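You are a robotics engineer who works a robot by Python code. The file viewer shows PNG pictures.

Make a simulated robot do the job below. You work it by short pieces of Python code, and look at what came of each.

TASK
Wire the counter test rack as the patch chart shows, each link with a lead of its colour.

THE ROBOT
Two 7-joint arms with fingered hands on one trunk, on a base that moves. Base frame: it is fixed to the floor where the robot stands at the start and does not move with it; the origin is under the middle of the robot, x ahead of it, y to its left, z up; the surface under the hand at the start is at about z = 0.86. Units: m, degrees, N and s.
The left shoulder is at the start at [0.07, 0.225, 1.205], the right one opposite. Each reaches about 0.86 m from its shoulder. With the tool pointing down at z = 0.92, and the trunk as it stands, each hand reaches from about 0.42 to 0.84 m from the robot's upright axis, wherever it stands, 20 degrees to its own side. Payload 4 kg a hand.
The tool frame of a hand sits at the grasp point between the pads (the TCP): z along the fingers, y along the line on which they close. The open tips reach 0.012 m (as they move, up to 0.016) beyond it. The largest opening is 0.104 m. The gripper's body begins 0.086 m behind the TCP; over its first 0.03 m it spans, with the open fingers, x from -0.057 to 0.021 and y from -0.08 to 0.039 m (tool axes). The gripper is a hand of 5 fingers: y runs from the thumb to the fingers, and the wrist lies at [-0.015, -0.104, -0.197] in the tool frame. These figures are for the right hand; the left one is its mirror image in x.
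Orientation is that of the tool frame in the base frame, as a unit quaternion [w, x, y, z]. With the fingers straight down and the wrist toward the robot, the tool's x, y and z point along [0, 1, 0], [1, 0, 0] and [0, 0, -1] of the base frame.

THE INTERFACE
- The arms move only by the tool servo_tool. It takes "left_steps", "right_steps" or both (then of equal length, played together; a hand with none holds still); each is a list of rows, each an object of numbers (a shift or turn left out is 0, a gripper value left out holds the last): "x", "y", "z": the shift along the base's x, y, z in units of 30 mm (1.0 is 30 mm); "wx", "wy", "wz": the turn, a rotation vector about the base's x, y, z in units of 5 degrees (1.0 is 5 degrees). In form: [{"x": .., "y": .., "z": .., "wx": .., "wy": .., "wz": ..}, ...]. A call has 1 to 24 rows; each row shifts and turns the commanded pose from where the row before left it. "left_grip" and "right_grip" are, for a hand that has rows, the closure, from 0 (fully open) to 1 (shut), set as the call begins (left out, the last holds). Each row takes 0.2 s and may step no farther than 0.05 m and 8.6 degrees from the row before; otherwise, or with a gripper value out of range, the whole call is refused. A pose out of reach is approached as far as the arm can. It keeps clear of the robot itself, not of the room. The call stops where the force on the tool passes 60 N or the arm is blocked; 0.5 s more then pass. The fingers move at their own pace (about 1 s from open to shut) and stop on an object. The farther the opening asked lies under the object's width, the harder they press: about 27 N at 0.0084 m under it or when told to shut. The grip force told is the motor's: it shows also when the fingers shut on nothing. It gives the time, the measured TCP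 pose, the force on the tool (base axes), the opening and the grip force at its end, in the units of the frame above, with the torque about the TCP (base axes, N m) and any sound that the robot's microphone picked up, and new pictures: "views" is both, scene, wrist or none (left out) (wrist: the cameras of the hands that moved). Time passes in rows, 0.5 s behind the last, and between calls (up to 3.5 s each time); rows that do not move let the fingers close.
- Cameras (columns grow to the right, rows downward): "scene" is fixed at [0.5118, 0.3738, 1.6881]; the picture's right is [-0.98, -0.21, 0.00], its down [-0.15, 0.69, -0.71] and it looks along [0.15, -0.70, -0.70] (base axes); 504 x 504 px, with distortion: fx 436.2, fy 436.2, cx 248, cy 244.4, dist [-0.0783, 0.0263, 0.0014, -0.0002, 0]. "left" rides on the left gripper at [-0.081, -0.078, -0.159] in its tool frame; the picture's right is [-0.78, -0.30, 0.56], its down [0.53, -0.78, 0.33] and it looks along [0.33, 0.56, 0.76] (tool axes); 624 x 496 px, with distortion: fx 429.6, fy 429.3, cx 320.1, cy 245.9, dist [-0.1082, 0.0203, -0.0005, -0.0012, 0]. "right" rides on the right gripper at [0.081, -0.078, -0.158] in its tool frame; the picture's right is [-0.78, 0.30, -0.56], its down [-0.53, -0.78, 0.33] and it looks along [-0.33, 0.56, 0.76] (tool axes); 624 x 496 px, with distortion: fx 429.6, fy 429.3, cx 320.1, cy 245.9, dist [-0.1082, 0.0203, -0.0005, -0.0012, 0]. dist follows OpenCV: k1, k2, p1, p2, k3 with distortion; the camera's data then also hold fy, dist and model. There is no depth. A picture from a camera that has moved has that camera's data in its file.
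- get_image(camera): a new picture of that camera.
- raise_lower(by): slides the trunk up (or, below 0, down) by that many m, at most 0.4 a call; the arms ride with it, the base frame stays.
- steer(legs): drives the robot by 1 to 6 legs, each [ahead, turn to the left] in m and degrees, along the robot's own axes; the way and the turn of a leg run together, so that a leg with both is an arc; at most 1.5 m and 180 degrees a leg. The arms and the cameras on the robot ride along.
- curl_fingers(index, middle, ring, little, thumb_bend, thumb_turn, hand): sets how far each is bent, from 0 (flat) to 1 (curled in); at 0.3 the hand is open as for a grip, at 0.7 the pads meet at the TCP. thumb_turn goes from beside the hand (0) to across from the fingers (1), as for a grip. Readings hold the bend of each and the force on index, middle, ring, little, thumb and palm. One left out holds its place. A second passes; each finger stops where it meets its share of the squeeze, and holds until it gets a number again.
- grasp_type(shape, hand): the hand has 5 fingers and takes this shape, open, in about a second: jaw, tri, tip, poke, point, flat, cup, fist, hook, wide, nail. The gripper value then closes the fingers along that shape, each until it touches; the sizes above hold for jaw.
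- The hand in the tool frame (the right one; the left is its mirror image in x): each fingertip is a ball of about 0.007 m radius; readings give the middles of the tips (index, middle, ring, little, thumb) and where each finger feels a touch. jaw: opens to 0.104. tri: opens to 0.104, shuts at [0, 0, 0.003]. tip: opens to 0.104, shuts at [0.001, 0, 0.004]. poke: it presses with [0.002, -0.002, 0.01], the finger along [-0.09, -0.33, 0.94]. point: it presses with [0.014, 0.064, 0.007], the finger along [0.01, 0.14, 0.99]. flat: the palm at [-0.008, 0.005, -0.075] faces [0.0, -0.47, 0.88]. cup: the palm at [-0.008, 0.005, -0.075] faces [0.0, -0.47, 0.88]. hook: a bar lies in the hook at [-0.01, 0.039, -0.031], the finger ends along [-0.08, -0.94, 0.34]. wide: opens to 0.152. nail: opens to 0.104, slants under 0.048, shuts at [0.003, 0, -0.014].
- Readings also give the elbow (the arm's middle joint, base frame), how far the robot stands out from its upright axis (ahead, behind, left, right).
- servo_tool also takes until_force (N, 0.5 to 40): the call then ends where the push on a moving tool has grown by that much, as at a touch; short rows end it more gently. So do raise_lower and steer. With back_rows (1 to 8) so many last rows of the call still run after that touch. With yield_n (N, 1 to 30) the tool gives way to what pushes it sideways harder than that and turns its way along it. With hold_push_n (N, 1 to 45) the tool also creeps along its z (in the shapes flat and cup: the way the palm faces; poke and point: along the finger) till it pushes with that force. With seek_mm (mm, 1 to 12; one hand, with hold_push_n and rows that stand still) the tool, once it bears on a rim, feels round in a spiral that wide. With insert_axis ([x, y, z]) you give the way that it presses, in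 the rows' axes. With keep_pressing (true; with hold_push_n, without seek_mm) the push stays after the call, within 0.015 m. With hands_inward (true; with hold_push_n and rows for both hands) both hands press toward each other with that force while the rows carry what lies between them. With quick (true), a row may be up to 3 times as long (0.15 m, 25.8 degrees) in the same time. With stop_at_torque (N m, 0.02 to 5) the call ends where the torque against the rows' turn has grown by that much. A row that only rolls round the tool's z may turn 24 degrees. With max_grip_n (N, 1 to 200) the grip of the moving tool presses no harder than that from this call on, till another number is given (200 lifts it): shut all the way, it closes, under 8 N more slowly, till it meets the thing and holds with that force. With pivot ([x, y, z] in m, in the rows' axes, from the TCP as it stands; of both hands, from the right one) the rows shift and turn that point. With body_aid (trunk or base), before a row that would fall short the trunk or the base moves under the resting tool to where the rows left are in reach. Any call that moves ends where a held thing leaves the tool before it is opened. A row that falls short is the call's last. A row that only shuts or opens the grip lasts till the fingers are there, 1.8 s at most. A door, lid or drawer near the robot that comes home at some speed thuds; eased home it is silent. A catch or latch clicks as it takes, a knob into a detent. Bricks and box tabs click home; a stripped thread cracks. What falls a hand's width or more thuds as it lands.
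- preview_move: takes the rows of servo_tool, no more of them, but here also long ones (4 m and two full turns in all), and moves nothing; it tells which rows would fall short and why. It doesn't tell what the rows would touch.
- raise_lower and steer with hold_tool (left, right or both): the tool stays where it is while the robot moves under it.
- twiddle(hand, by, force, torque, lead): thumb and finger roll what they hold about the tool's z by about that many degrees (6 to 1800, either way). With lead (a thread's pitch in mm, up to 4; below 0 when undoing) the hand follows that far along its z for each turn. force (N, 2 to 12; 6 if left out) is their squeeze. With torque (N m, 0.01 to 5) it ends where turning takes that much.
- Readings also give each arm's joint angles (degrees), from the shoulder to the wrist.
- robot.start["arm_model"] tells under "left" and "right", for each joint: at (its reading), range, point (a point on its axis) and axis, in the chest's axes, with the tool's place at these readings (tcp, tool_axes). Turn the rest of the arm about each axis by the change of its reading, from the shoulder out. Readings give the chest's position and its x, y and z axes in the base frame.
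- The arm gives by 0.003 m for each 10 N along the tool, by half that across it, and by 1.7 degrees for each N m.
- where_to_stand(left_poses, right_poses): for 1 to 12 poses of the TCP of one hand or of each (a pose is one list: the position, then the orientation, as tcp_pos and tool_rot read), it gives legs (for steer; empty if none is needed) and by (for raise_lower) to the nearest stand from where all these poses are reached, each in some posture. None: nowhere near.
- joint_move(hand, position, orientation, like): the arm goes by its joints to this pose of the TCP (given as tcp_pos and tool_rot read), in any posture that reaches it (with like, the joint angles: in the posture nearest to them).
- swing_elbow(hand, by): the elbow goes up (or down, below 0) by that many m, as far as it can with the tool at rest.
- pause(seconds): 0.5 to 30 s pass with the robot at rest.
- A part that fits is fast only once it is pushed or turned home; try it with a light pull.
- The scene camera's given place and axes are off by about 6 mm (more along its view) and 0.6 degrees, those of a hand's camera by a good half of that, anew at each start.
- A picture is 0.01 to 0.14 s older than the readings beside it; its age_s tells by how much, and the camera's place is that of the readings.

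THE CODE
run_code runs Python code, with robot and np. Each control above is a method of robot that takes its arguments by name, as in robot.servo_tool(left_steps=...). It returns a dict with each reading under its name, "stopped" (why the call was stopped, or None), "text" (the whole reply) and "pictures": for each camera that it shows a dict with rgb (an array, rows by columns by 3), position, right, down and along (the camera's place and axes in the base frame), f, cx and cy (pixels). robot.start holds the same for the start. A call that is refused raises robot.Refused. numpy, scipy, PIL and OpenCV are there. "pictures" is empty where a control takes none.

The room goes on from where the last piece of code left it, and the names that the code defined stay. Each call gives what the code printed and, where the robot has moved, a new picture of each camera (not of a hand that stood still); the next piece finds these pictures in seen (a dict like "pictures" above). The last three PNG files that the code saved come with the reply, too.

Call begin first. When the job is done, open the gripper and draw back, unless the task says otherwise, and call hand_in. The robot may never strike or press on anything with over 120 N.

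Request:
begin()

```text
The code runs in /workdir/runs/start0.
time_s: 0.0
left_tcp_pos: [0.4837, 0.0115, 1.2534]
left_tool_rot: [0.0, 0.707, 0.707, 0.0]
left_force: [0.2, 0.2, 0.0]
left_torque: [0.01, 0.02, -0.01]
left_finger_gap: 0.1037
left_finger_force: 0.1
left_shape: jaw
left_bend: [0.3, 0.3, 0.3, 0.3, 0.3, 0.97]
left_finger forces: [0.0, 0.1, 0.0, 0.1, 0.1, 0.0]
left_fingertips: [[-0.006, 0.0584, 0.0032], [0.0108, 0.0592, 0.0041], [0.0282, 0.0606, 0.0003], [0.0425, 0.0574, -0.0191], [0.0002, -0.0587, 0.0025]]
left_joint angles: [111.9, 18.7, -69.9, 100.2, 78.1, -107.0, 77.2]
left_elbow: [0.3603, 0.3134, 1.3289]
right_tcp_pos: [0.4021, -0.461, 1.2523]
right_tool_rot: [0.0, 0.707, 0.708, 0.0]
right_force: [0.3, 0.1, -0.1]
right_torque: [-0.03, -0.02, 0.01]
right_finger_gap: 0.1039
right_finger_force: 0.0
right_shape: jaw
right_bend: [0.3, 0.3, 0.3, 0.3, 0.3, 0.97]
right_finger forces: [0.1, 0.1, 0.0, 0.0, 0.1, 0.0]
right_fingertips: [[0.0063, 0.0584, 0.0028], [-0.0109, 0.059, 0.0038], [-0.028, 0.0589, 0.0003], [-0.0429, 0.0569, -0.0194], [0.0002, -0.06, 0.002]]
right_joint angles: [62.9, 79.5, -7.7, 106.2, 85.7, -110.3, 18.5]
right_elbow: [0.1339, -0.5465, 1.1941]
trunk travel left (down, up): [-0.7, 0.24]
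robot x, y, heading: [-0.002, -0.0016, -0.2]
stands out: [0.56, 0.27, 0.38, 0.617]
chest position: [0.0003, -0.0004, 1.2053]
chest axes: [[1.0, 0.0, -0.0002], [0.0, 1.0, 0.0002], [0.0002, -0.0002, 1.0]]
at 0 s; pictures: scene, right, left
```

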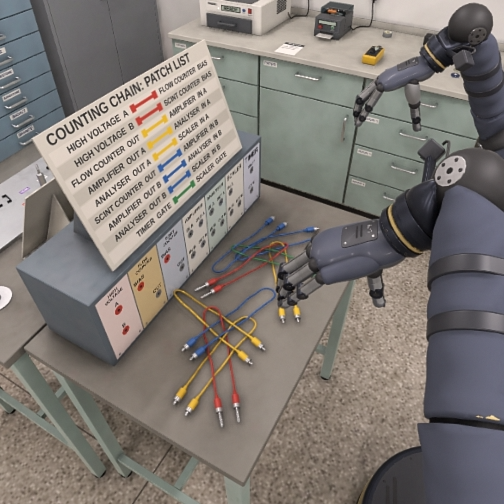

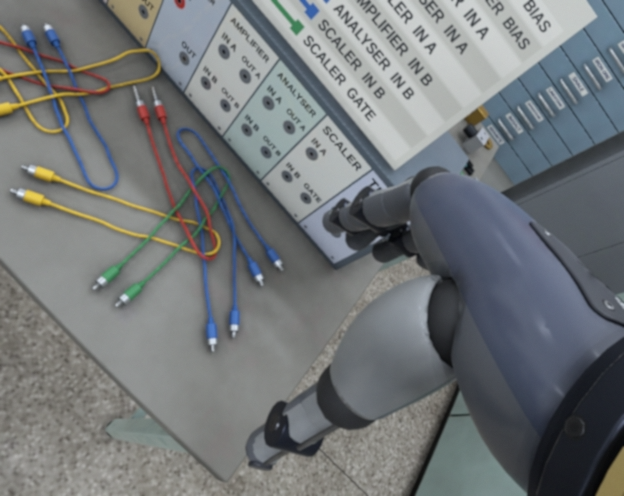

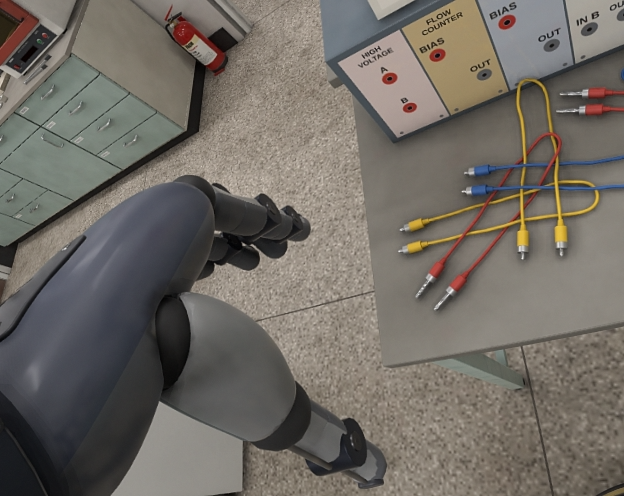

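```python
import numpy as np, cv2, json, time
from PIL import Image
st=robot.start
print(st.keys())
for k,v in st['pictures'].items():
    print(k,{a:(b if a!='rgb' else b.shape) for a,b in v.items()})
print(st['arm_model'])
print(st['text'][:3000])
def up(img,box,s,name):
    x0,y0,x1,y1=box
    im=Image.fromarray(np.asarray(img,dtype=np.uint8)).crop(box).resize((int((x1-x0)*s),int((y1-y0)*s)),Image.LANCZOS)
    im.save(name)
up(st['pictures']['scene']['rgb'],(20,30,280,290),4,'a.png')
up(st['pictures']['scene']['rgb'],(90,180,350,440),4,'b.png')
up(st['pictures']['right']['rgb'],(0,0,420,380),2.6,'c.png')
```

```text
dict_keys(['stopped', 'text', 'time_s', 'left_tcp_pos', 'left_tool_rot', 'left_force', 'left_torque', 'left_finger_gap', 'left_finger_force', 'left_shape', 'left_bend', 'left_finger forces', 'left_fingertips', 'left_joint angles', 'left_elbow', 'right_tcp_pos', 'right_tool_rot', 'right_force', 'right_torque', 'right_finger_gap', 'right_finger_force', 'right_shape', 'right_bend', 'right_finger forces', 'right_fingertips', 'right_joint angles', 'right_elbow', 'trunk travel left (down, up)', 'robot x, y, heading', 'stands out', 'chest position', 'chest axes', 'pictures', 'arm_model'])
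scene {'position': array([0.5118, 0.3738, 1.6881]), 'right': array([-0.9783, -0.2073,  0.    ]), 'down': array([-0.1457,  0.6877, -0.7112]), 'along': array([ 0.1475, -0.6958, -0.703 ]), 'f': 436.2, 'cx': 248.0, 'cy': 244.4, 'fy': 436.2, 'dist': array([-0.0783,  0.0263,  0.0014, -0.0002,  0.    ]), 'model': 'radial', 'age_s': 0.051, 'rgb': (504, 504, 3)}
right {'position': array([ 0.3227, -0.3791,  1.411 ]), 'right': array([ 0.2959, -0.7781,  0.5541]), 'down': array([-0.7777, -0.533 , -0.3332]), 'along': array([ 0.5546, -0.3323, -0.7628]), 'f': 429.6, 'cx': 320.1, 'cy': 245.9, 'fy': 429.3, 'dist': array([-0.1082,  0.0203, -0.0005, -0.0012,  0.    ]), 'model': 'radial', 'age_s': 0.021, 'rgb': (496, 624, 3)}
left {'position': array([ 0.4049, -0.0697,  1.4114]), 'right': array([-0.2952, -0.777 , -0.556 ]), 'down': array([-0.7776,  0.5335, -0.3326]), 'along': array([ 0.5551,  0.3341, -0.7617]), 'f': 429.6, 'cx': 320.1, 'cy': 245.9, 'fy': 429.3, 'dist': array([-0.1082,  0.0203, -0.0005, -0.0012,  0.    ]), 'model': 'radial', 'age_s': 0.038, 'rgb': (496, 624, 3)}
{'left': {'at': [111.9, 18.72, -69.94, 100.18, 78.06, -106.99, 77.17], 'range': [[-66.0, 170.0], [-23.0, 147.0], [-147.0, 147.0], [2.0, 144.0], [-164.0, 164.0], [-115.0, 115.0], [-172.0, 172.0]], 'point': [[0.0698, 0.1552, 0.0001], [0.0698, 0.2252, 0.0], [0.1568, 0.257, 0.035], [0.3628, 0.3134, 0.1253], [0.38, 0.224, 0.1696], [0.3788, 0.0275, 0.2459], [0.4119, 0.0275, 0.2019]], 'axis': [[0.0, -1.0, 0.0002], [-0.3732, 0.0002, 0.9277], [-0.8787, -0.321, -0.3534], [0.4527, -0.325, -0.8303], [0.006, 0.9323, -0.3616], [-0.7787, -0.2225, -0.5866], [-0.6018, 0.0002, 0.7987]], 'slides': [False, False, False, False, False, False, False], 'tcp': [0.4832, 0.0124, 0.0486], 'tool_axes': [[-0.0003, 1.0, -0.0005], [1.0, 0.0003, -0.0001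], [-0.0001, -0.0005, -1.0]]}, 'right': {'at': [62.9, 79.52, -7.74, 106.22, 85.75, -110.31, 18.53], 'range': [[-66.0, 170.0], [-23.0, 147.0], [-147.0, 147.0], [2.0, 144.0], [-164.0, 164.0], [-115.0, 115.0], [-172.0, 172.0]], 'point': [[0.0698, -0.1548, 0.0001], [0.0698, -0.2248, 0.0001], [0.0858, -0.3221, -0.0081], [0.1346, -0.5488, -0.0107], [0.1906, -0.538, 0.0728], [0.2963, -0.4751, 0.2441], [0.3294, -0.4751, 0.2001]], 'axis': [[0.0, -1.0, 0.0002], [-0.4555, -0.0002, -0.8903], [0.162, -0.9833, -0.0827], [-0.8061, -0.1802, 0.5636], [0.5012, 0.2983, 0.8123], [0.2539, -0.9481, 0.1915], [0.6019, -0.0001, -0.7986]], 'slides': [False, False, False, False, False, False, False], 'tcp': [0.4008, -0.4601, 0.0468], 'tool_axes': [[-0.0001, 1.0, -0.0002], [1.0, 0.0001, 0.0001], [0.0001, -0.0002, -1.0]]}}
time_s: 0.0
left_tcp_pos: [0.4837, 0.0115, 1.2534]
left_tool_rot: [0.0, 0.707, 0.707, 0.0]
left_force: [0.2, 0.2, 0.0]
left_torque: [0.01, 0.02, -0.01]
left_finger_gap: 0.1037
left_finger_force: 0.1
left_shape: jaw
left_bend: [0.3, 0.3, 0.3, 0.3, 0.3, 0.97]
left_finger forces: [0.0, 0.1, 0.0, 0.1, 0.1, 0.0]
left_fingertips: [[-0.006, 0.0584, 0.0032], [0.0108, 0.0592, 0.0041], [0.0282, 0.0606, 0.0003], [0.0425, 0.0574, -0.0191], [0.0002, -0.0587, 0.0025]]
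left_joint angles: [111.9, 18.7, -69.9, 100.2, 78.1, -107.0, 77.2]
left_elbow: [0.3603, 0.3134, 1.3289]
right_tcp_pos: [0.4021, -0.461, 1.2523]
right_tool_rot: [0.0, 0.707, 0.708, 0.0]
right_force: [0.3, 0.1, -0.1]
right_torque: [-0.03, -0.02, 0.01]
right_finger_gap: 0.1039
right_finger_force: 0.0
right_shape: jaw
right_bend: [0.3, 0.3, 0.3, 0.3, 0.3, 0.97]
right_finger forces: [0.1, 0.1, 0.0, 0.0, 0.1, 0.0]
right_fingertips: [[0.0063, 0.0584, 0.0028], [-0.0109, 0.059, 0.0038], [-0.028, 0.0589, 0.0003], [-0.0429, 0.0569, -0.0194], [0.0002, -0.06, 0.002]]
right_joint angles: [62.9, 79.5, -7.7, 106.2, 85.7, -110.3, 18.5]
right_elbow: [0.1339, -0.5465, 1.1941]
trunk travel left (down, up): [-0.7, 0.24]
robot x, y, heading: [-0.002, -0.0016, -0.2]
stands out: [0.56, 0.27, 0.38, 0.617]
chest position: [0.0003, -0.0004, 1.2053]
chest axes: [[1.0, 0.0, -0.0002], [0.0, 1.0, 0.0002], [0.0002, -0.0002, 1.0]]
at 0 s; pictures: a.png, b.png, c.png
```

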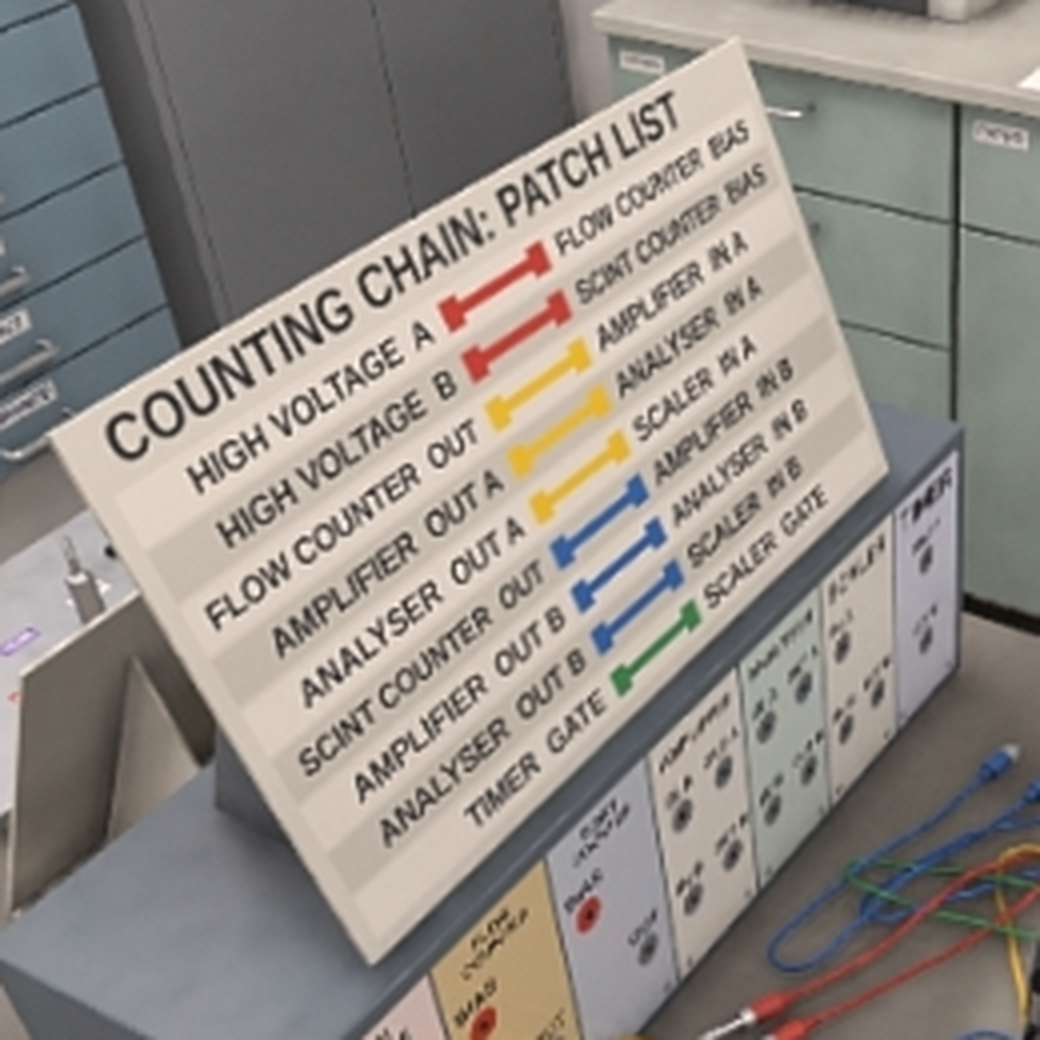

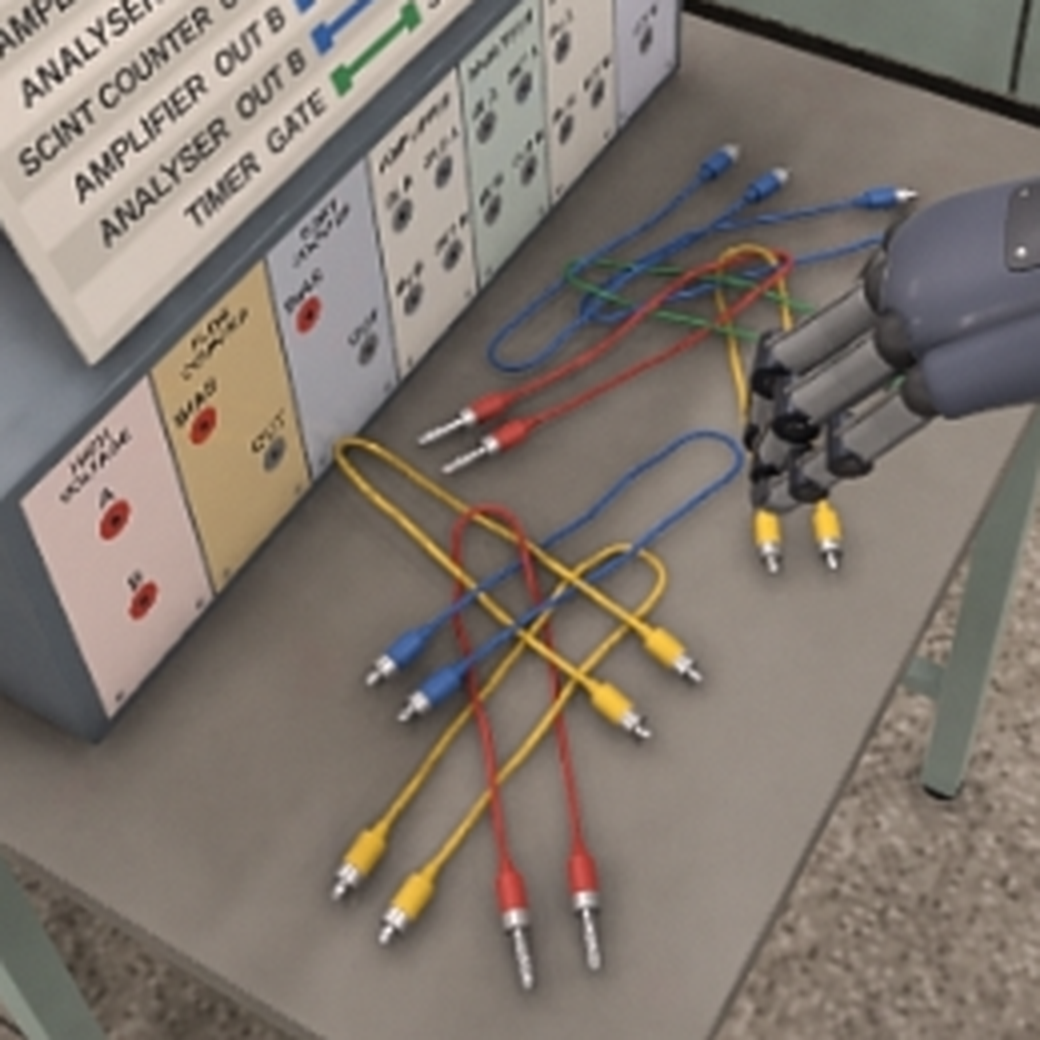

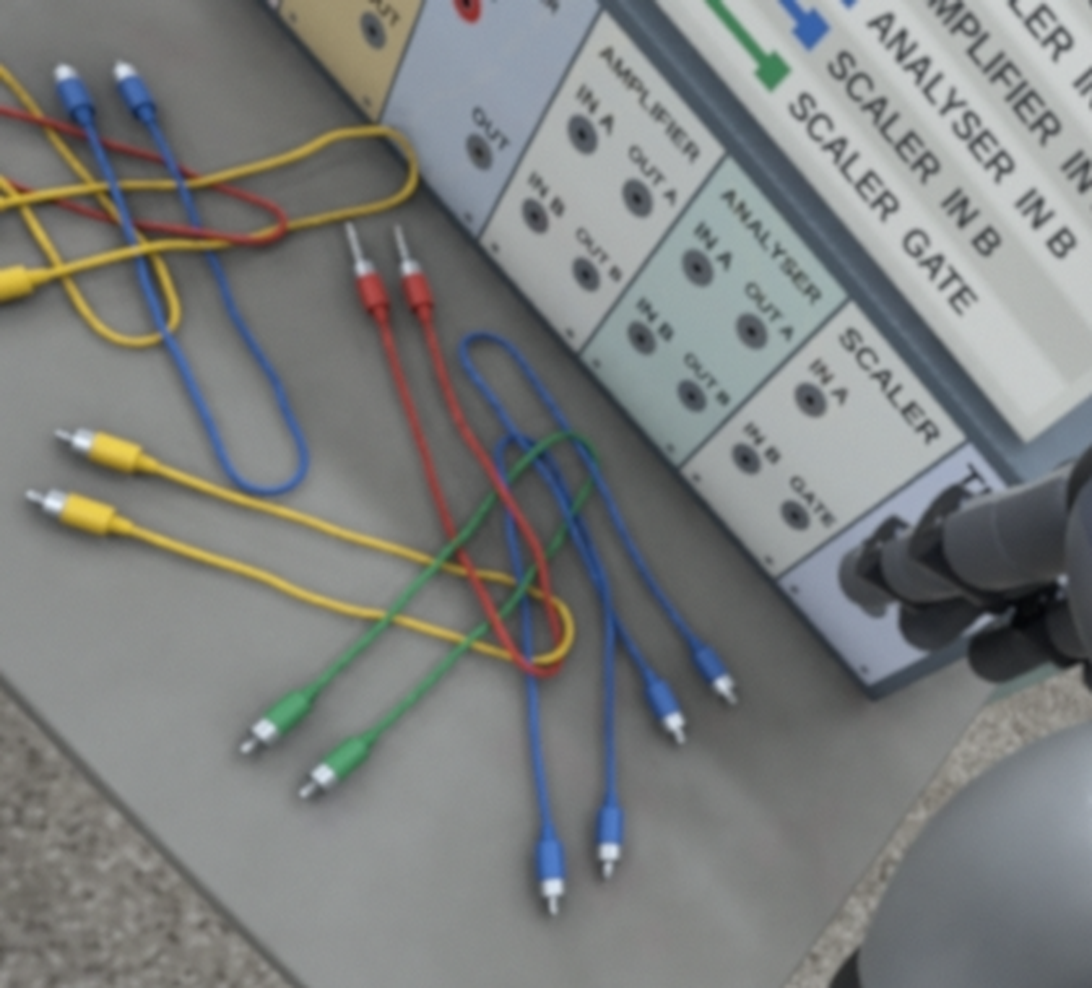

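```python
lib = r'''
import numpy as np, cv2, json, time, pickle
from PIL import Image, ImageDraw
from scipy.spatial.transform import Rotation as Rot
np.set_printoptions(precision=4, suppress=True, linewidth=160)
def Kof(c): return np.array([[c['f'],0,c['cx']],[0,c.get('fy',c['f']),c['cy']],[0,0,1.]])
def Rof(c):
    M=np.array([c['right'],c['down'],c['along']],float).T
    u,s,vt=np.linalg.svd(M); return u@vt
def ray(c,uv):
    p=cv2.undistortPointsIter(np.array([[uv]],float),Kof(c),np.array(c['dist'],float),None,None,(3,50,1e-9))[0,0]
    d=Rof(c)@np.array([p[0],p[1],1.]); return np.array(c['position'],float),d/np.linalg.norm(d)
def proj(c,P):
    P=np.atleast_2d(np.array(P,float)); Q=(P-np.array(c['position']))@Rof(c)
    uv,_=cv2.projectPoints(Q,np.zeros(3),np.zeros(3),Kof(c),np.array(c['dist'],float))
    return uv[:,0,:]
def tri(obs):
    A=np.zeros((3,3));b=np.zeros(3);rs=[]
    for c,uv in obs:
        o,d=ray(c,uv);M=np.eye(3)-np.outer(d,d);A+=M;b+=M@o;rs.append((o,M))
    P=np.linalg.solve(A,b)
    return P,[float(np.linalg.norm(M@(P-o))) for o,M in rs]
def onplane(c,uv,p0,n):
    o,d=ray(c,uv); n=np.array(n,float); return o+d*((np.array(p0)-o)@n)/(d@n)
def onz(c,uv,z): return onplane(c,uv,[0,0,z],[0,0,1])
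def up(img,box,s,name):
    x0,y0,x1,y1=box
    im=Image.fromarray(np.asarray(img,dtype=np.uint8)).crop(box).resize((int((x1-x0)*s),int((y1-y0)*s)),Image.LANCZOS)
    im.save(name)
def q2R(q): return Rot.from_quat([q[1],q[2],q[3],q[0]]).as_matrix()
def R2q(R):
    q=Rot.from_matrix(R).as_quat(); return [float(q[3]),float(q[0]),float(q[1]),float(q[2])]
def unit(v):
    v=np.array(v,float); return v/np.linalg.norm(v)
'''
open('lib.py','w').write(lib); exec(lib)
S,L,R=[st['pictures'][k] for k in ('scene','left','right')]
def sb(x,y): return (90+x/4-0.375,180+y/4-0.375)
def sa(x,y): return (20+x/4-0.375,30+y/4-0.375)
def rc(x,y): return (x/2.6-0.3,y/2.6-0.3)
print('HVA',tri([(S,sb(114,520)),(L,(390,78))]))
print('HVB',tri([(S,sb(143,600)),(L,(409,107))]))
print('FBIAS',tri([(S,sb(203,425)),(L,(437,55))]))
print('FOUT',tri([(S,sb(274,454)),(L,(484,74)),(R,rc(373,30))]))
print('SBIAS',tri([(S,sb(308,315)),(L,(507,21))]))
print('SOUT',tri([(S,sb(367,349)),(L,(551,45)),(R,rc(479,151))]))
print('AINA',tri([(S,sb(402,214)),(R,rc(583,133))]))
print('AINB',tri([(S,sb(412,298)),(R,rc(536,215)),(L,(590,29))]))
print('AOUTA',tri([(S,sb(444,171)),(R,rc(637,198))]))
print('AOUTB',tri([(S,sb(452,255)),(R,rc(586,273))]))
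print('NINA',tri([(S,sb(486,126)),(R,rc(697,267))]))
print('NINB',tri([(S,sb(491,209)),(R,rc(641,337))]))
print('NOUTA',tri([(S,sb(524,87)),(R,rc(752,331))]))
print('NOUTB',tri([(S,sb(529,169)),(R,rc(691,396))]))
print('SINA',tri([(S,sb(562,47)),(R,rc(811,398))]))
print('SINB',tri([(S,sb(565,127)),(R,rc(746,457))]))
print('SGATE',tri([(S,sb(597,93)),(R,rc(795,514))]))
print('red tips',tri([(S,sb(420,440)),(R,rc(398,228)),(L,(559,93))]),tri([(S,sb(445,468)),(R,rc(349,224)),(L,(556,111))]))
print('red body',tri([(S,sb(488,406)),(R,rc(416,290)),(L,(596,92))]),tri([(S,sb(512,434)),(R,rc(372,292)),(L,(593,110))]))
print('red2 tips',tri([(S,sb(529,988)),(L,(417,297))]),tri([(S,sb(595,968)),(L,(435,309))]))
print('rack corner',tri([(S,sb(97,742)),(L,(392,142))]),tri([(S,sb(680,68)),(R,rc(872,698))]))
print('rack top corner',tri([(S,sb(22,500)),(L,(338,64))]))
print('table corner',tri([(S,(243,484)),(L,(385,366))]),tri([(S,(378,219)),(R,(228,481))]))
print('chart corner',tri([(S,sa(886,472)),(R,rc(1028,440))]),tri([(S,sa(372,963)),(L,(379,18))]),tri([(S,sa(738,38)),(R,(597,15))]))
```

```text
HVA (array([ 0.8659, -0.074 ,  1.0038]), [7.823436926191308e-05, 7.823436926165622e-05])
HVB (array([ 0.8642, -0.0725,  0.9388]), [0.00042228446952135976, 0.00042228446952135066])
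FBIAS (array([ 0.8444, -0.138 ,  1.0058]), [0.0003854168055881068, 0.00038541680558806747])
FOUT (array([ 0.8424, -0.188 ,  0.9243]), [0.0049261454100267485, 0.006530995754987789, 0.006274427403894253])
SBIAS (array([ 0.8186, -0.2241,  1.0049]), [0.0001819648879489267, 0.00018196488794909553])
SOUT (array([ 0.8155, -0.2749,  0.924 ]), [0.004486118017967573, 0.006215854737850201, 0.00553124227554551])
AINA (array([ 0.7994, -0.3242,  0.995 ]), [0.003171382108904985, 0.003171382108904969])
AINB (array([ 0.8014, -0.3213,  0.9236]), [0.003917677557759205, 0.005311269704073865, 0.005507367449380982])
AOUTA (array([ 0.7858, -0.3654,  0.9947]), [0.0028069077966356775, 0.002806907796635799])
AOUTB (array([ 0.7865, -0.3648,  0.9253]), [0.003529201478075474, 0.003529201478075457])
NINA (array([ 0.772 , -0.4103,  0.9948]), [0.002586327848454144, 0.002586327848454114])
NINB (array([ 0.7731, -0.4102,  0.925 ]), [0.002696611713691572, 0.002696611713691711])
NOUTA (array([ 0.7587, -0.4519,  0.9949]), [0.0026298566586176087, 0.0026298566586173515])
NOUTB (array([ 0.7584, -0.4515,  0.9259]), [0.002577847615011805, 0.002577847615011872])
SINA (array([ 0.7449, -0.4964,  0.9953]), [0.002790653191598911, 0.002790653191598663])
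SINB (array([ 0.7446, -0.4962,  0.9271]), [0.0023254386402096474, 0.002325438640209632])
SGATE (array([ 0.7321, -0.5376,  0.9259]), [0.002538976945028508, 0.0025389769450285173])
red tips (array([ 0.7836, -0.2581,  0.8667]), [0.005286913560072379, 0.006019927679157164, 0.00762726504912449]) (array([ 0.7613, -0.2379,  0.8698]), [0.004944470649105381, 0.006410087294312957, 0.007476794030647057])
red body (array([ 0.7489, -0.2895,  0.8714]), [0.005065326604743376, 0.005796285476391079, 0.006698859672353323]) (array([ 0.7295, -0.2716,  0.8704]), [0.0055877197219624695, 0.006805824855932805, 0.007421944253891264])
red2 tips (array([0.6296, 0.0574, 0.8805]), [0.0010786996618823144, 0.001078699661882337]) (array([0.6015, 0.0424, 0.8827]), [0.001192326797312608, 0.0011923267973123562])
rack corner (array([ 0.8806, -0.0197,  0.8804]), [0.000775538764810334, 0.0007755387648105571]) (array([ 0.6957, -0.6546,  0.8642]), [0.0036707501278446723, 0.0036707501278443796])
rack top corner (array([ 0.8771, -0.0325,  1.0676]), [0.001151447511889281, 0.0011514475118892368])
table corner (array([0.5711, 0.1432, 0.8659]), [0.0018104051478032783, 0.0018104051478034617]) (array([ 0.344, -0.609,  0.875]), [0.0017618731553919762, 0.0017618731553920902])
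chart corner (array([ 0.734 , -0.5839,  1.0746]), [0.0027539300657253994, 0.002753930065725668]) (array([ 0.8719, -0.1039,  1.0842]), [9.283648145797015e-06, 9.283648146120488e-06]) (array([ 0.8233, -0.6119,  1.3348]), [0.0015001088923017594, 0.0015001088923017624])
at 0 s; pictures: none, as the robot has not moved
```

```python
lib2 = r'''
from scipy.optimize import least_squares
AM=robot.start['arm_model']
def _rod(a,t):
    K=np.array([[0,-a[2],a[1]],[a[2],0,-a[0]],[-a[1],a[0],0]]); return np.eye(3)+np.sin(t)*K+(1-np.cos(t))*K@K
_AM={h:dict(at=np.array(AM[h]['at']),rng=np.array(AM[h]['range']),pt=np.array(AM[h]['point']),ax=np.array([unit(a) for a in AM[h]['axis']]),tcp=np.array(AM[h]['tcp']),T=np.array(AM[h]['tool_axes']).T) for h in ('left','right')}
def fk(h,q,full=False):
    m=_AM[h];Rm=np.eye(3);t=np.zeros(3);pts=[];axs=[]
    for i in range(7):
        pts.append(Rm@m['pt'][i]+t);axs.append(Rm@m['ax'][i])
        Ri=_rod(m['ax'][i],np.radians(q[i]-m['at'][i]))
        t=Rm@(m['pt'][i]-Ri@m['pt'][i])+t;Rm=Rm@Ri
    p=Rm@m['tcp']+t;T=Rm@m['T']
    return (p,T,np.array(pts),np.array(axs)) if full else (p,T)
def ik(h,p,T,q0,iters=80,mid=0.0):
    m=_AM[h];q=np.array(q0,float);lo=m['rng'][:,0]+2;hi=m['rng'][:,1]-2
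    for it in range(iters):
        pp,TT,pts,axs=fk(h,q,True)
        e=np.r_[p-pp,0.3*Rot.from_matrix(T@TT.T).as_rotvec()]
        J=np.vstack([np.cross(axs,pp-pts).T,0.3*axs.T])
        if np.linalg.norm(e)<2e-4 and (mid==0 or it>iters*0.6): break
        W=np.ones(7)
        for k in range(2):
            Jw=J*W; Ji=Jw.T@np.linalg.inv(Jw@Jw.T+1e-4*np.eye(6))
            dq=W*(Ji@e)
            if mid and it<iters*0.6:
                c=(lo+hi)/2; d=np.minimum(q-lo,hi-q)+3; g=-np.sign(q-c)*(20/d)**2; g=np.clip(g,-3,3)
                dq=dq+W*((np.eye(7)-Ji@Jw)@(g*mid))
            qn=q+np.degrees(dq); bad=((qn<lo)&(q<=lo+1e-6))|((qn>hi)&(q>=hi-1e-6))
            if not bad.any(): break
            W[bad]=0
        s=min(1,0.35/max(1e-9,np.abs(dq).max()))
        q=np.clip(q+np.degrees(dq)*s,lo,hi)
    pp,TT=fk(h,q); err=np.linalg.norm(np.r_[p-pp,0.3*Rot.from_matrix(T@TT.T).as_rotvec()])
    return q,err,float(np.minimum(q-m['rng'][:,0],m['rng'][:,1]-q).min())
LAST={}
def rec(r):
    LAST.update({k:v for k,v in r.items() if k not in('pictures','text')}); return r
def pose(h): return np.array(LAST[h+'_tcp_pos']),q2R(LAST[h+'_tool_rot'])
def brief(h,r=None):
    r=r or LAST
    print(h,'t',r['time_s'],'p',r[h+'_tcp_pos'],'F',r[h+'_force'],'gap',r[h+'_finger_gap'],'gf',r[h+'_finger_force'],'ff',r[h+'_finger forces'],'q',r[h+'_joint angles'],'STOP:' if r['stopped'] else '',r['stopped'] or '')
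def rowsfor(dp,rv,step=0.03,ang=6.0,nmin=1):
    n=max(nmin,int(np.ceil(np.linalg.norm(dp)/step)),int(np.ceil(np.degrees(np.linalg.norm(rv))/ang)))
    a=dp/n/0.03;w=np.degrees(rv)/n/5
    return [dict(x=float(a[0]),y=float(a[1]),z=float(a[2]),wx=float(w[0]),wy=float(w[1]),wz=float(w[2])) for _ in range(n)]
def sv(h,rows,grip=None,**kw):
    k={h+'_steps':rows}
    if grip is not None: k[h+'_grip']=float(grip)
    return rec(robot.servo_tool(**k,**kw))
def goto(h,p=None,T=None,step=0.03,ang=6.0,grip=None,**kw):
    p0,T0=pose(h)
    dp=np.zeros(3) if p is None else np.array(p)-p0
    rv=np.zeros(3) if T is None else Rot.from_matrix(T@T0.T).as_rotvec()
    rows=rowsfor(dp,rv,step,ang)
    for i in range(0,len(rows),24):
        r=sv(h,rows[i:i+24],grip,**kw)
        if r['stopped']: print('stopped:',r['stopped']);break
    return r
def snap(cam):
    r=robot.get_image(camera=cam); rec(r) if 'time_s' in r else None
    c=dict(r['pictures'][cam]); c['name']=cam
    if cam!='scene': c['tcp'],c['T']=pose(cam)
    return c
'''
open('lib2.py','w').write(lib2); exec(lib2)
rec(robot.start)
r=robot.get_image(camera='left'); print(r.keys()); print(r['text'][:600])
for sh in ['tri','tip','nail','jaw']:
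    r=rec(robot.grasp_type(shape=sh,hand='right')); print(sh,'open',r['right_fingertips'],r['right_bend'],r['right_finger_gap'])
    for g in [0.6,0.75,0.88,1.0]:
        r=sv('right',[{}],g); print('  ',g,r['right_fingertips'],r['right_bend'],r['right_finger_gap'])
print(r['text'])
```

```text
dict_keys(['stopped', 'text', 'taken', 'pictures'])
taken
tri open [[0.0084, 0.0584, 0.0032], [-0.0097, 0.0591, 0.0039], [-0.0246, -0.0081, -0.0506], [-0.0375, -0.0076, -0.0562], [0.0002, -0.06, 0.002]] [0.31, 0.3, 0.92, 0.92, 0.3, 0.97] 0.1021
   0.6 [[0.0091, 0.0273, 0.0037], [-0.009, 0.0275, 0.0037], [-0.0251, -0.008, -0.055], [-0.0359, -0.0078, -0.062], [0.0001, -0.0278, 0.0025]] [0.54, 0.54, 0.95, 0.96, 0.54, 1.0] 0.0415
   0.75 [[0.0092, 0.0186, 0.0039], [-0.0086, 0.0191, 0.0033], [-0.0251, -0.0069, -0.0561], [-0.0376, -0.0084, -0.0617], [0.0003, -0.0177, 0.0014]] [0.61, 0.62, 0.95, 0.97, 0.61, 1.0] 0.0249
   0.88 [[0.0089, 0.013, 0.004], [-0.0084, 0.0127, 0.0039], [-0.0258, -0.0069, -0.0552], [-0.0376, -0.0084, -0.0617], [0.0004, -0.0127, 0.002]] [0.66, 0.66, 0.95, 0.96, 0.65, 1.0] 0.0132
   1.0 [[0.0088, 0.0029, 0.0041], [-0.0082, 0.0025, 0.0039], [-0.0249, -0.0066, -0.0558], [-0.0359, -0.0081, -0.0621], [0.0, -0.0058, 0.0029]] [0.7, 0.71, 0.95, 0.96, 0.7, 1.0] 0.0
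tip open [[0.0009, 0.0553, 0.0038], [-0.0087, -0.0047, -0.0453], [-0.0249, -0.0066, -0.0558], [-0.0359, -0.0081, -0.0621], [-0.0001, -0.0522, 0.0038]] [0.32, 0.92, 0.96, 0.97, 0.33, 0.99] 0.0969
   0.6 [[0.0, 0.0261, 0.0041], [-0.0093, -0.0036, -0.0484], [-0.0249, -0.0066, -0.0558], [-0.0359, -0.0081, -0.0621], [-0.0006, -0.0268, 0.0033]] [0.55, 0.93, 0.95, 0.96, 0.58, 1.0] 0.0375
   0.75 [[0.0002, 0.0176, 0.005], [-0.0087, -0.0045, -0.0464], [-0.0248, -0.0065, -0.0553], [-0.0373, -0.0079, -0.0628], [-0.0001, -0.0187, 0.0032]] [0.61, 0.93, 0.95, 0.96, 0.6, 1.0] 0.0249
   0.88 [[0.0014, 0.0093, 0.004], [-0.0091, -0.0033, -0.0479], [-0.0257, -0.0063, -0.0555], [-0.0359, -0.0085, -0.0618], [-0.0002, -0.0111, 0.0017]] [0.68, 0.93, 0.95, 0.96, 0.66, 1.0] 0.0098
   1.0 [[0.0007, 0.0048, 0.004], [-0.0091, -0.0033, -0.0479], [-0.0257, -0.0063, -0.0555], [-0.0367, -0.0079, -0.0628], [-0.0003, -0.0051, 0.0027]] [0.7, 0.94, 0.96, 0.97, 0.7, 1.0] 0.0001
nail open [[0.0002, 0.0571, 0.0029], [-0.0091, -0.0047, -0.0474], [-0.0257, -0.0063, -0.0555], [-0.0354, -0.0077, -0.0625], [0.0, -0.0542, 0.0028]] [0.32, 0.93, 0.96, 0.97, 0.36, 0.99] 0.0911
   0.6 [[0.0022, 0.0251, -0.0137], [-0.008, -0.0045, -0.0475], [-0.0257, -0.0063, -0.0555], [-0.0361, -0.0076, -0.0627], [0.0015, -0.0282, -0.0144]] [0.67, 0.93, 0.95, 0.96, 0.43, 1.0] 0.0393
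   0.75 [[0.0026, 0.02, -0.0141], [-0.0093, -0.0045, -0.0467], [-0.0257, -0.0063, -0.0555], [-0.0378, -0.0077, -0.062], [0.0036, -0.0214, -0.0156]] [0.71, 0.93, 0.95, 0.96, 0.5, 1.0] 0.026
   0.88 [[0.0023, 0.0131, -0.0136], [-0.0093, -0.0045, -0.0467], [-0.0257, -0.0063, -0.0555], [-0.0378, -0.0077, -0.062], [0.0021, -0.0136, -0.0158]] [0.74, 0.93, 0.95, 0.96, 0.5, 1.0] 0.0126
   1.0 [[0.0036, 0.0027, -0.0135], [-0.009, -0.004, -0.0494], [-0.0252, -0.0066, -0.0568], [-0.0364, -0.0082, -0.0629], [0.0017, -0.007, -0.0153]] [0.77, 0.94, 0.96, 0.97, 0.5, 1.0] 0.0
jaw open [[0.0051, 0.0575, 0.0038], [-0.0112, 0.0482, 0.0045], [-0.0286, 0.0488, 0.0024], [-0.0409, 0.0454, -0.0144], [-0.0012, -0.0557, 0.0033]] [0.33, 0.38, 0.38, 0.44, 0.35, 0.99] 0.0907
   0.6 [[0.0062, 0.0275, 0.0036], [-0.0106, 0.0281, 0.0041], [-0.0276, 0.0288, 0.0], [-0.0421, 0.0311, -0.0117], [0.0008, -0.0297, 0.0026]] [0.54, 0.54, 0.54, 0.54, 0.53, 1.0] 0.0415
   0.75 [[0.0055, 0.02, 0.0052], [-0.0108, 0.0193, 0.0036], [-0.0262, 0.0211, 0.0004], [-0.042, 0.0235, -0.0117], [0.0003, -0.0197, 0.0031]] [0.6, 0.6, 0.6, 0.6, 0.61, 1.0] 0.0234
   0.88 [[0.0061, 0.0112, 0.0039], [-0.0111, 0.0131, 0.0026], [-0.0262, 0.0143, -0.0005], [-0.0438, 0.0165, -0.0122], [0.0007, -0.0082, 0.0003]] [0.68, 0.66, 0.65, 0.65, 0.65, 1.0] 0.0136
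   1.0 [[0.0072, 0.0036, 0.0037], [-0.0109, 0.0025, 0.0025], [-0.027, 0.0041, -0.0001], [-0.0424, 0.0056, -0.0118], [-0.0012, -0.0012, 0.0011]] [0.7, 0.71, 0.71, 0.71, 0.71, 1.0] 0.0002
time_s: 25.0
left_tcp_pos: [0.4837, 0.0115, 1.2535]
left_tool_rot: [0.0, 0.707, 0.707, 0.0]
left_force: [0.0, -1.1, 0.3]
left_mean force: [0.1, -0.28, 0.18]
left_torque: [-0.03, 0.02, -0.01]
left_finger_gap: 0.1037
left_finger_force: 0.1
left_shape: jaw
left_bend: [0.3, 0.3, 0.3, 0.3, 0.3, 0.97]
left_finger forces: [0.1, 0.0, 0.0, 0.1, 0.1, 0.0]
left_fingertips: [[-0.006, 0.0584, 0.0032], [0.0108, 0.0592, 0.0041], [0.0282, 0.0606, 0.0003], [0.0425, 0.0574, -0.0191], [0.0002, -0.0587, 0.0025]]
left_joint angles: [111.9, 18.7, -69.9, 100.2, 78.1, -107.0, 77.2]
left_elbow: [0.3603, 0.3134, 1.3289]
right_tcp_pos: [0.402, -0.461, 1.2523]
right_tool_rot: [0.0, 0.707, 0.708, 0.0]
right_force: [-0.9, 0.3, -0.3]
right_mean force: [-0.15, 0.03, -0.07]
right_torque: [0.0, -0.02, -0.01]
right_finger_gap: 0.0002
right_finger_force: 27.3
right_shape: jaw
right_bend: [0.7, 0.71, 0.71, 0.71, 0.71, 1.0]
right_finger forces: [0.0, 0.0, 0.0, 0.0, 0.1, 0.0]
right_fingertips: [[0.0072, 0.0036, 0.0037], [-0.0109, 0.0025, 0.0025], [-0.027, 0.0041, -0.0001], [-0.0424, 0.0056, -0.0118], [-0.0012, -0.0012, 0.0011]]
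right_joint angles: [62.9, 79.5, -7.7, 106.2, 85.8, -110.3, 18.5]
right_elbow: [0.1339, -0.5465, 1.1941]
right joints allow a turn about the tool's z of: [20.0, -70.0]
trunk travel left (down, up): [-0.7, 0.24]
robot x, y, heading: [-0.002, -0.0016, -0.2]
stands out: [0.56, 0.27, 0.38, 0.617]
chest position: [0.0003, -0.0004, 1.2053]
chest axes: [[1.0, 0.0, -0.0001], [0.0, 1.0, 0.0002], [0.0001, -0.0002, 1.0]]
at 25 s; pictures: scene, right
```

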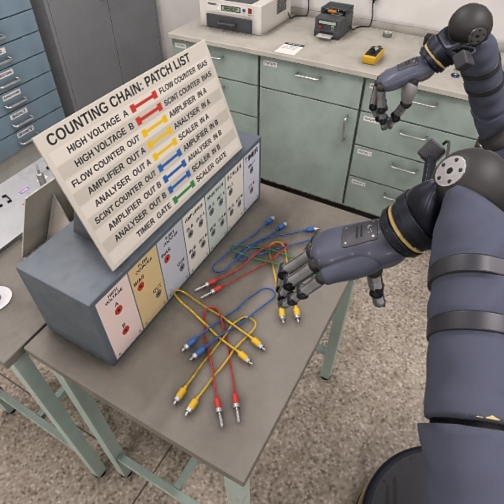

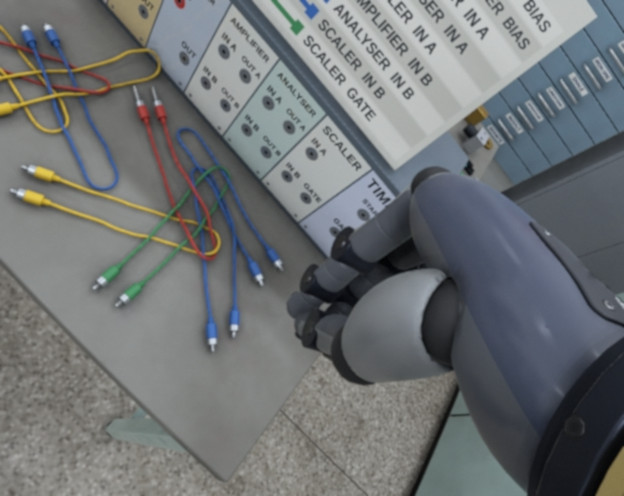

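```python
lib3=r'''
EZ=np.array([0,0,1.])
def Rz(a): return Rot.from_euler('z',a,degrees=True).as_matrix()
def Tgrip(h,yaw,tilt,roll=0,pitch=0):
    """tool axes for a plug pointing along yaw (deg, base frame); roll>0 brings the wrist to the arm's own side"""
    s=1 if h=='right' else -1
    f=np.array([1.,0,0]);t=np.radians(tilt)
    z=np.sin(t)*f-np.cos(t)*EZ; x=s*(np.cos(t)*f+np.sin(t)*EZ); y=np.cross(z,x)
    T=np.array([x,y,z]).T
    return Rz(yaw)@Rot.from_euler('y',-pitch,degrees=True).as_matrix()@Rot.from_euler('x',s*roll,degrees=True).as_matrix()@T
'''
open('lib3.py','w').write(lib3); exec(lib3)
phi=-16.5; U=Rz(phi)[:,0]; V=Rz(phi)[:,1]
rng=np.random.default_rng(0)
seeds={'left':[_AM['left']['at'],np.array([50,40,-30,80,60,-60,0.]),np.array([40,30,0,80,0,-40,0.]),np.array([60,60,-30,80,100,-60,90.]),np.array([60,60,-30,80,100,-60,-90.]),np.array([40,40,-30,80,-60,60,0.])]}
seeds['right']=seeds['left']
def best(h,p,T):
    out=[]
    for s in seeds[h][:5]:
        q,e,m=ik(h,p,T,s,iters=40,mid=0.05)
        if e<1e-3: out.append((m,q))
    return max(out,key=lambda a:a[0]) if out else (None,None)
t0=time.time()
# chest-frame study, right hand
for cz in [1.25,1.35]:
  print('chest z',cz)
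  for (x,y) in [(0.42,-0.3),(0.42,0.0),(0.55,-0.2),(0.5,0.15)]:
    s=''
    for yaw in range(-60,241,30):
        m,q=best('right',np.array([x,y,0.87-cz]),Tgrip('right',yaw,30))
        s+=' %4d:%s'%(yaw,'--' if m is None else '%2d'%m)
    print('pick',x,y,s)
  for y in [-0.35,-0.2,0,0.15,0.27]:
    s=''
    for roll in [0,20,40,60]:
        m,q=best('right',np.array([0.63,y,0.925-cz]),Tgrip('right',0,30,roll))
        s+=' %4d:%s'%(roll,'--' if m is None else '%2d'%m)+(str(np.round(q).astype(int)) if m is not None and roll in(0,40) else '')
    print('ins',y,s)
print(time.time()-t0)
```

```text
chest z 1.25
pick 0.42 -0.3   -60:15  -30:14    0:17   30:12   60:16   90:28  120:44  150:42  180:26  210:22  240:14
pick 0.42 0.0   -60: 6  -30: 6    0: 2   30:17   60:22   90:22  120:31  150:47  180:43  210:24  240:13
pick 0.55 -0.2   -60:12  -30:15    0:18   30:31   60:33   90:44  120:62  150:43  180:17  210:--  240:--
pick 0.5 0.15   -60:--  -30:--    0:--   30: 8   60:22   90:33  120:36  150:28  180:--  210:--  240:--
ins -0.35     0:22[ 64  46 -82  91  27 -91 149]   20:31   40:36[ 48  55 -53  87  57 -69 136]   60:49
ins -0.2     0:17[ 29  -6 -16  86 -41 -98 105]   20:18   40:21[ 48  38 -52  94  42 -82 150]   60:29
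ins 0     0: 7[  67   -7  -85   58   26 -108  160]   20:11   40:18[ 45   5 -46  82  18 -94 153]   60:24
ins 0.15     0:--   20:--   40: 6[ 54 -16 -53  56  14 -88 161]   60:11
ins 0.27     0:--   20:--   40:--   60:--
chest z 1.35
pick 0.42 -0.3   -60:16  -30:18    0:31   30:28   60:32   90:43  120:59  150:44  180:30  210:25  240:15
pick 0.42 0.0   -60: 2  -30: 6    0: 9   30:20   60:38   90:37  120:46  150:53  180:39  210:22  240:--
pick 0.55 -0.2   -60:12  -30:13    0:22   30:40   60:48   90:58  120:61  150:31  180:--  210:--  240:--
pick 0.5 0.15   -60:--  -30:--    0:--   30: 4   60:20   90:30  120:31  150:20  180:--  210:--  240:--
ins -0.35     0:33[ 22  11 -10  79 -28 -79 109]   20:35   40:39[ 24  27  -8  77  27 -75 110]   60:58
ins -0.2     0:22[ 26  -1 -23  74 -36 -88 120]   20:28   40:34[ 24  12 -15  83  11 -81 122]   60:41
ins 0     0: 9[ 55 -13 -79  40  11 -95 158]   20:18   40:20[ 38   3 -46  71  12 -80 152]   60:22
ins 0.15     0:--   20:--   40: 3[ 49 -19 -56  40  11 -71 162]   60:11
ins 0.27     0:--   20:--   40:--   60:--
26.059161901474
at 25 s; pictures: none, as the robot has not moved
```

```python
S=seen['scene']
up(S['rgb'],(200,300,504,504),3,'a.png')
for uv in [(358,500),(365,482),(380,463),(400,450),(420,445)]:
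    print(uv,[(z,np.round(onz(S,uv,z)[:2],3),round(float(np.linalg.norm(onz(S,uv,z)[:2])),3)) for z in (0.1,0.2,0.3,0.4)])
for uv in [(326,377),(98,475)]:
    P=onz(S,uv,0);print('foot',P,P@U,P@V)
P=onz(L,(522,388),0);print('foot',P,P@U,P@V)
```

```text
(358, 500) [(0.1, array([ 0.24 , -0.098]), 0.259), (0.2, array([ 0.257, -0.068]), 0.266), (0.3, array([ 0.274, -0.038]), 0.276), (0.4, array([ 0.291, -0.009]), 0.291)]
(365, 482) [(0.1, array([ 0.219, -0.159]), 0.27), (0.2, array([ 0.237, -0.125]), 0.268), (0.3, array([ 0.256, -0.092]), 0.272), (0.4, array([ 0.274, -0.058]), 0.28)]
(380, 463) [(0.1, array([ 0.169, -0.232]), 0.287), (0.2, array([ 0.191, -0.194]), 0.272), (0.3, array([ 0.212, -0.156]), 0.263), (0.4, array([ 0.234, -0.118]), 0.262)]
(400, 450) [(0.1, array([ 0.099, -0.291]), 0.308), (0.2, array([ 0.125, -0.25 ]), 0.279), (0.3, array([ 0.151, -0.208]), 0.257), (0.4, array([ 0.177, -0.166]), 0.242)]
(420, 445) [(0.1, array([ 0.027, -0.323]), 0.324), (0.2, array([ 0.057, -0.279]), 0.285), (0.3, array([ 0.088, -0.235]), 0.251), (0.4, array([ 0.119, -0.192]), 0.225)]
foot [ 0.3767 -0.5838  0.    ] 0.5270132712328369 -0.45272278065286986
foot [ 1.1536 -0.013   0.    ] 1.109754107521291 0.3151266912156883
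foot [0.581  0.0999 0.    ] 0.528661356722028 0.2608141020999429
at 25 s; pictures: a.png
```

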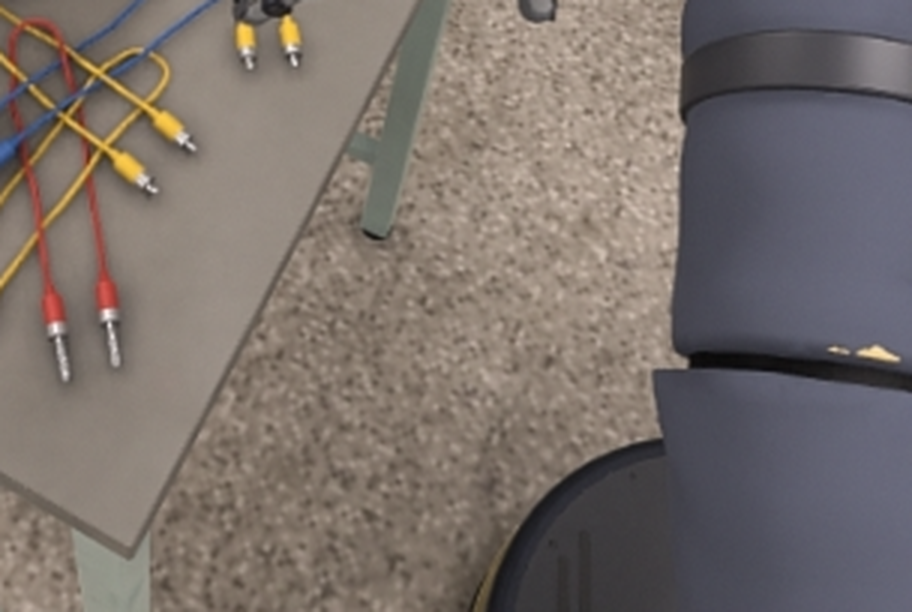

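```python
r=rec(robot.grasp_type(shape='tip',hand='right'))
r=rec(robot.grasp_type(shape='tip',hand='left'))
r=rec(robot.raise_lower(by=0.08))
r=rec(robot.steer(legs=[[0,-41.9],[0.208,0],[0,25.4]]))
print(r['text'])
```

```text
time_s: 33.9
left_tcp_pos: [0.6199, -0.2651, 1.3326]
left_tool_rot: [0.0, 0.803, 0.596, 0.0]
left_force: [0.3, 0.3, 0.6]
left_torque: [0.0, -0.01, -0.02]
left_finger_gap: 0.1017
left_finger_force: 0.1
left_shape: tip
left_bend: [0.31, 0.93, 0.95, 0.96, 0.3, 0.97]
left_finger forces: [0.0, 0.1, 0.0, 0.0, 0.0, 0.1]
left_fingertips: [[0.0003, 0.0562, 0.0038], [0.0088, -0.0039, -0.047], [0.0252, -0.0069, -0.0549], [0.0356, -0.0081, -0.0621], [0.0007, -0.0601, 0.002]]
left_joint angles: [112.0, 18.7, -69.9, 100.1, 78.1, -107.0, 77.1]
left_elbow: [0.5905, 0.0551, 1.409]
right_tcp_pos: [0.4047, -0.6945, 1.3317]
right_tool_rot: [0.0, 0.803, 0.596, 0.0]
right_force: [-0.3, -0.1, 0.7]
right_torque: [-0.03, -0.02, 0.03]
right_finger_gap: 0.1039
right_finger_force: 0.1
right_shape: tip
right_bend: [0.3, 0.93, 0.95, 0.96, 0.3, 0.97]
right_finger forces: [0.0, 0.0, 0.0, 0.0, 0.1, 0.1]
right_fingertips: [[0.0001, 0.0577, 0.0021], [-0.0089, -0.0037, -0.0472], [-0.0249, -0.0068, -0.0547], [-0.0364, -0.0091, -0.0619], [-0.0009, -0.0588, 0.002]]
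right_joint angles: [63.9, 79.7, -8.8, 106.1, 86.0, -110.1, 18.6]
right_elbow: [0.1222, -0.7037, 1.2735]
trunk travel left (down, up): [-0.779, 0.161]
robot x, y, heading: [0.1538, -0.1347, -16.7]
stands out: [0.549, 0.27, 0.38, 0.617]
chest position: [0.154, -0.138, 1.2846]
chest axes: [[0.9572, -0.2895, 0.0001], [0.2895, 0.9572, 0.0], [-0.0001, 0.0, 1.0]]
at 34 s; pictures: scene, right, left
```

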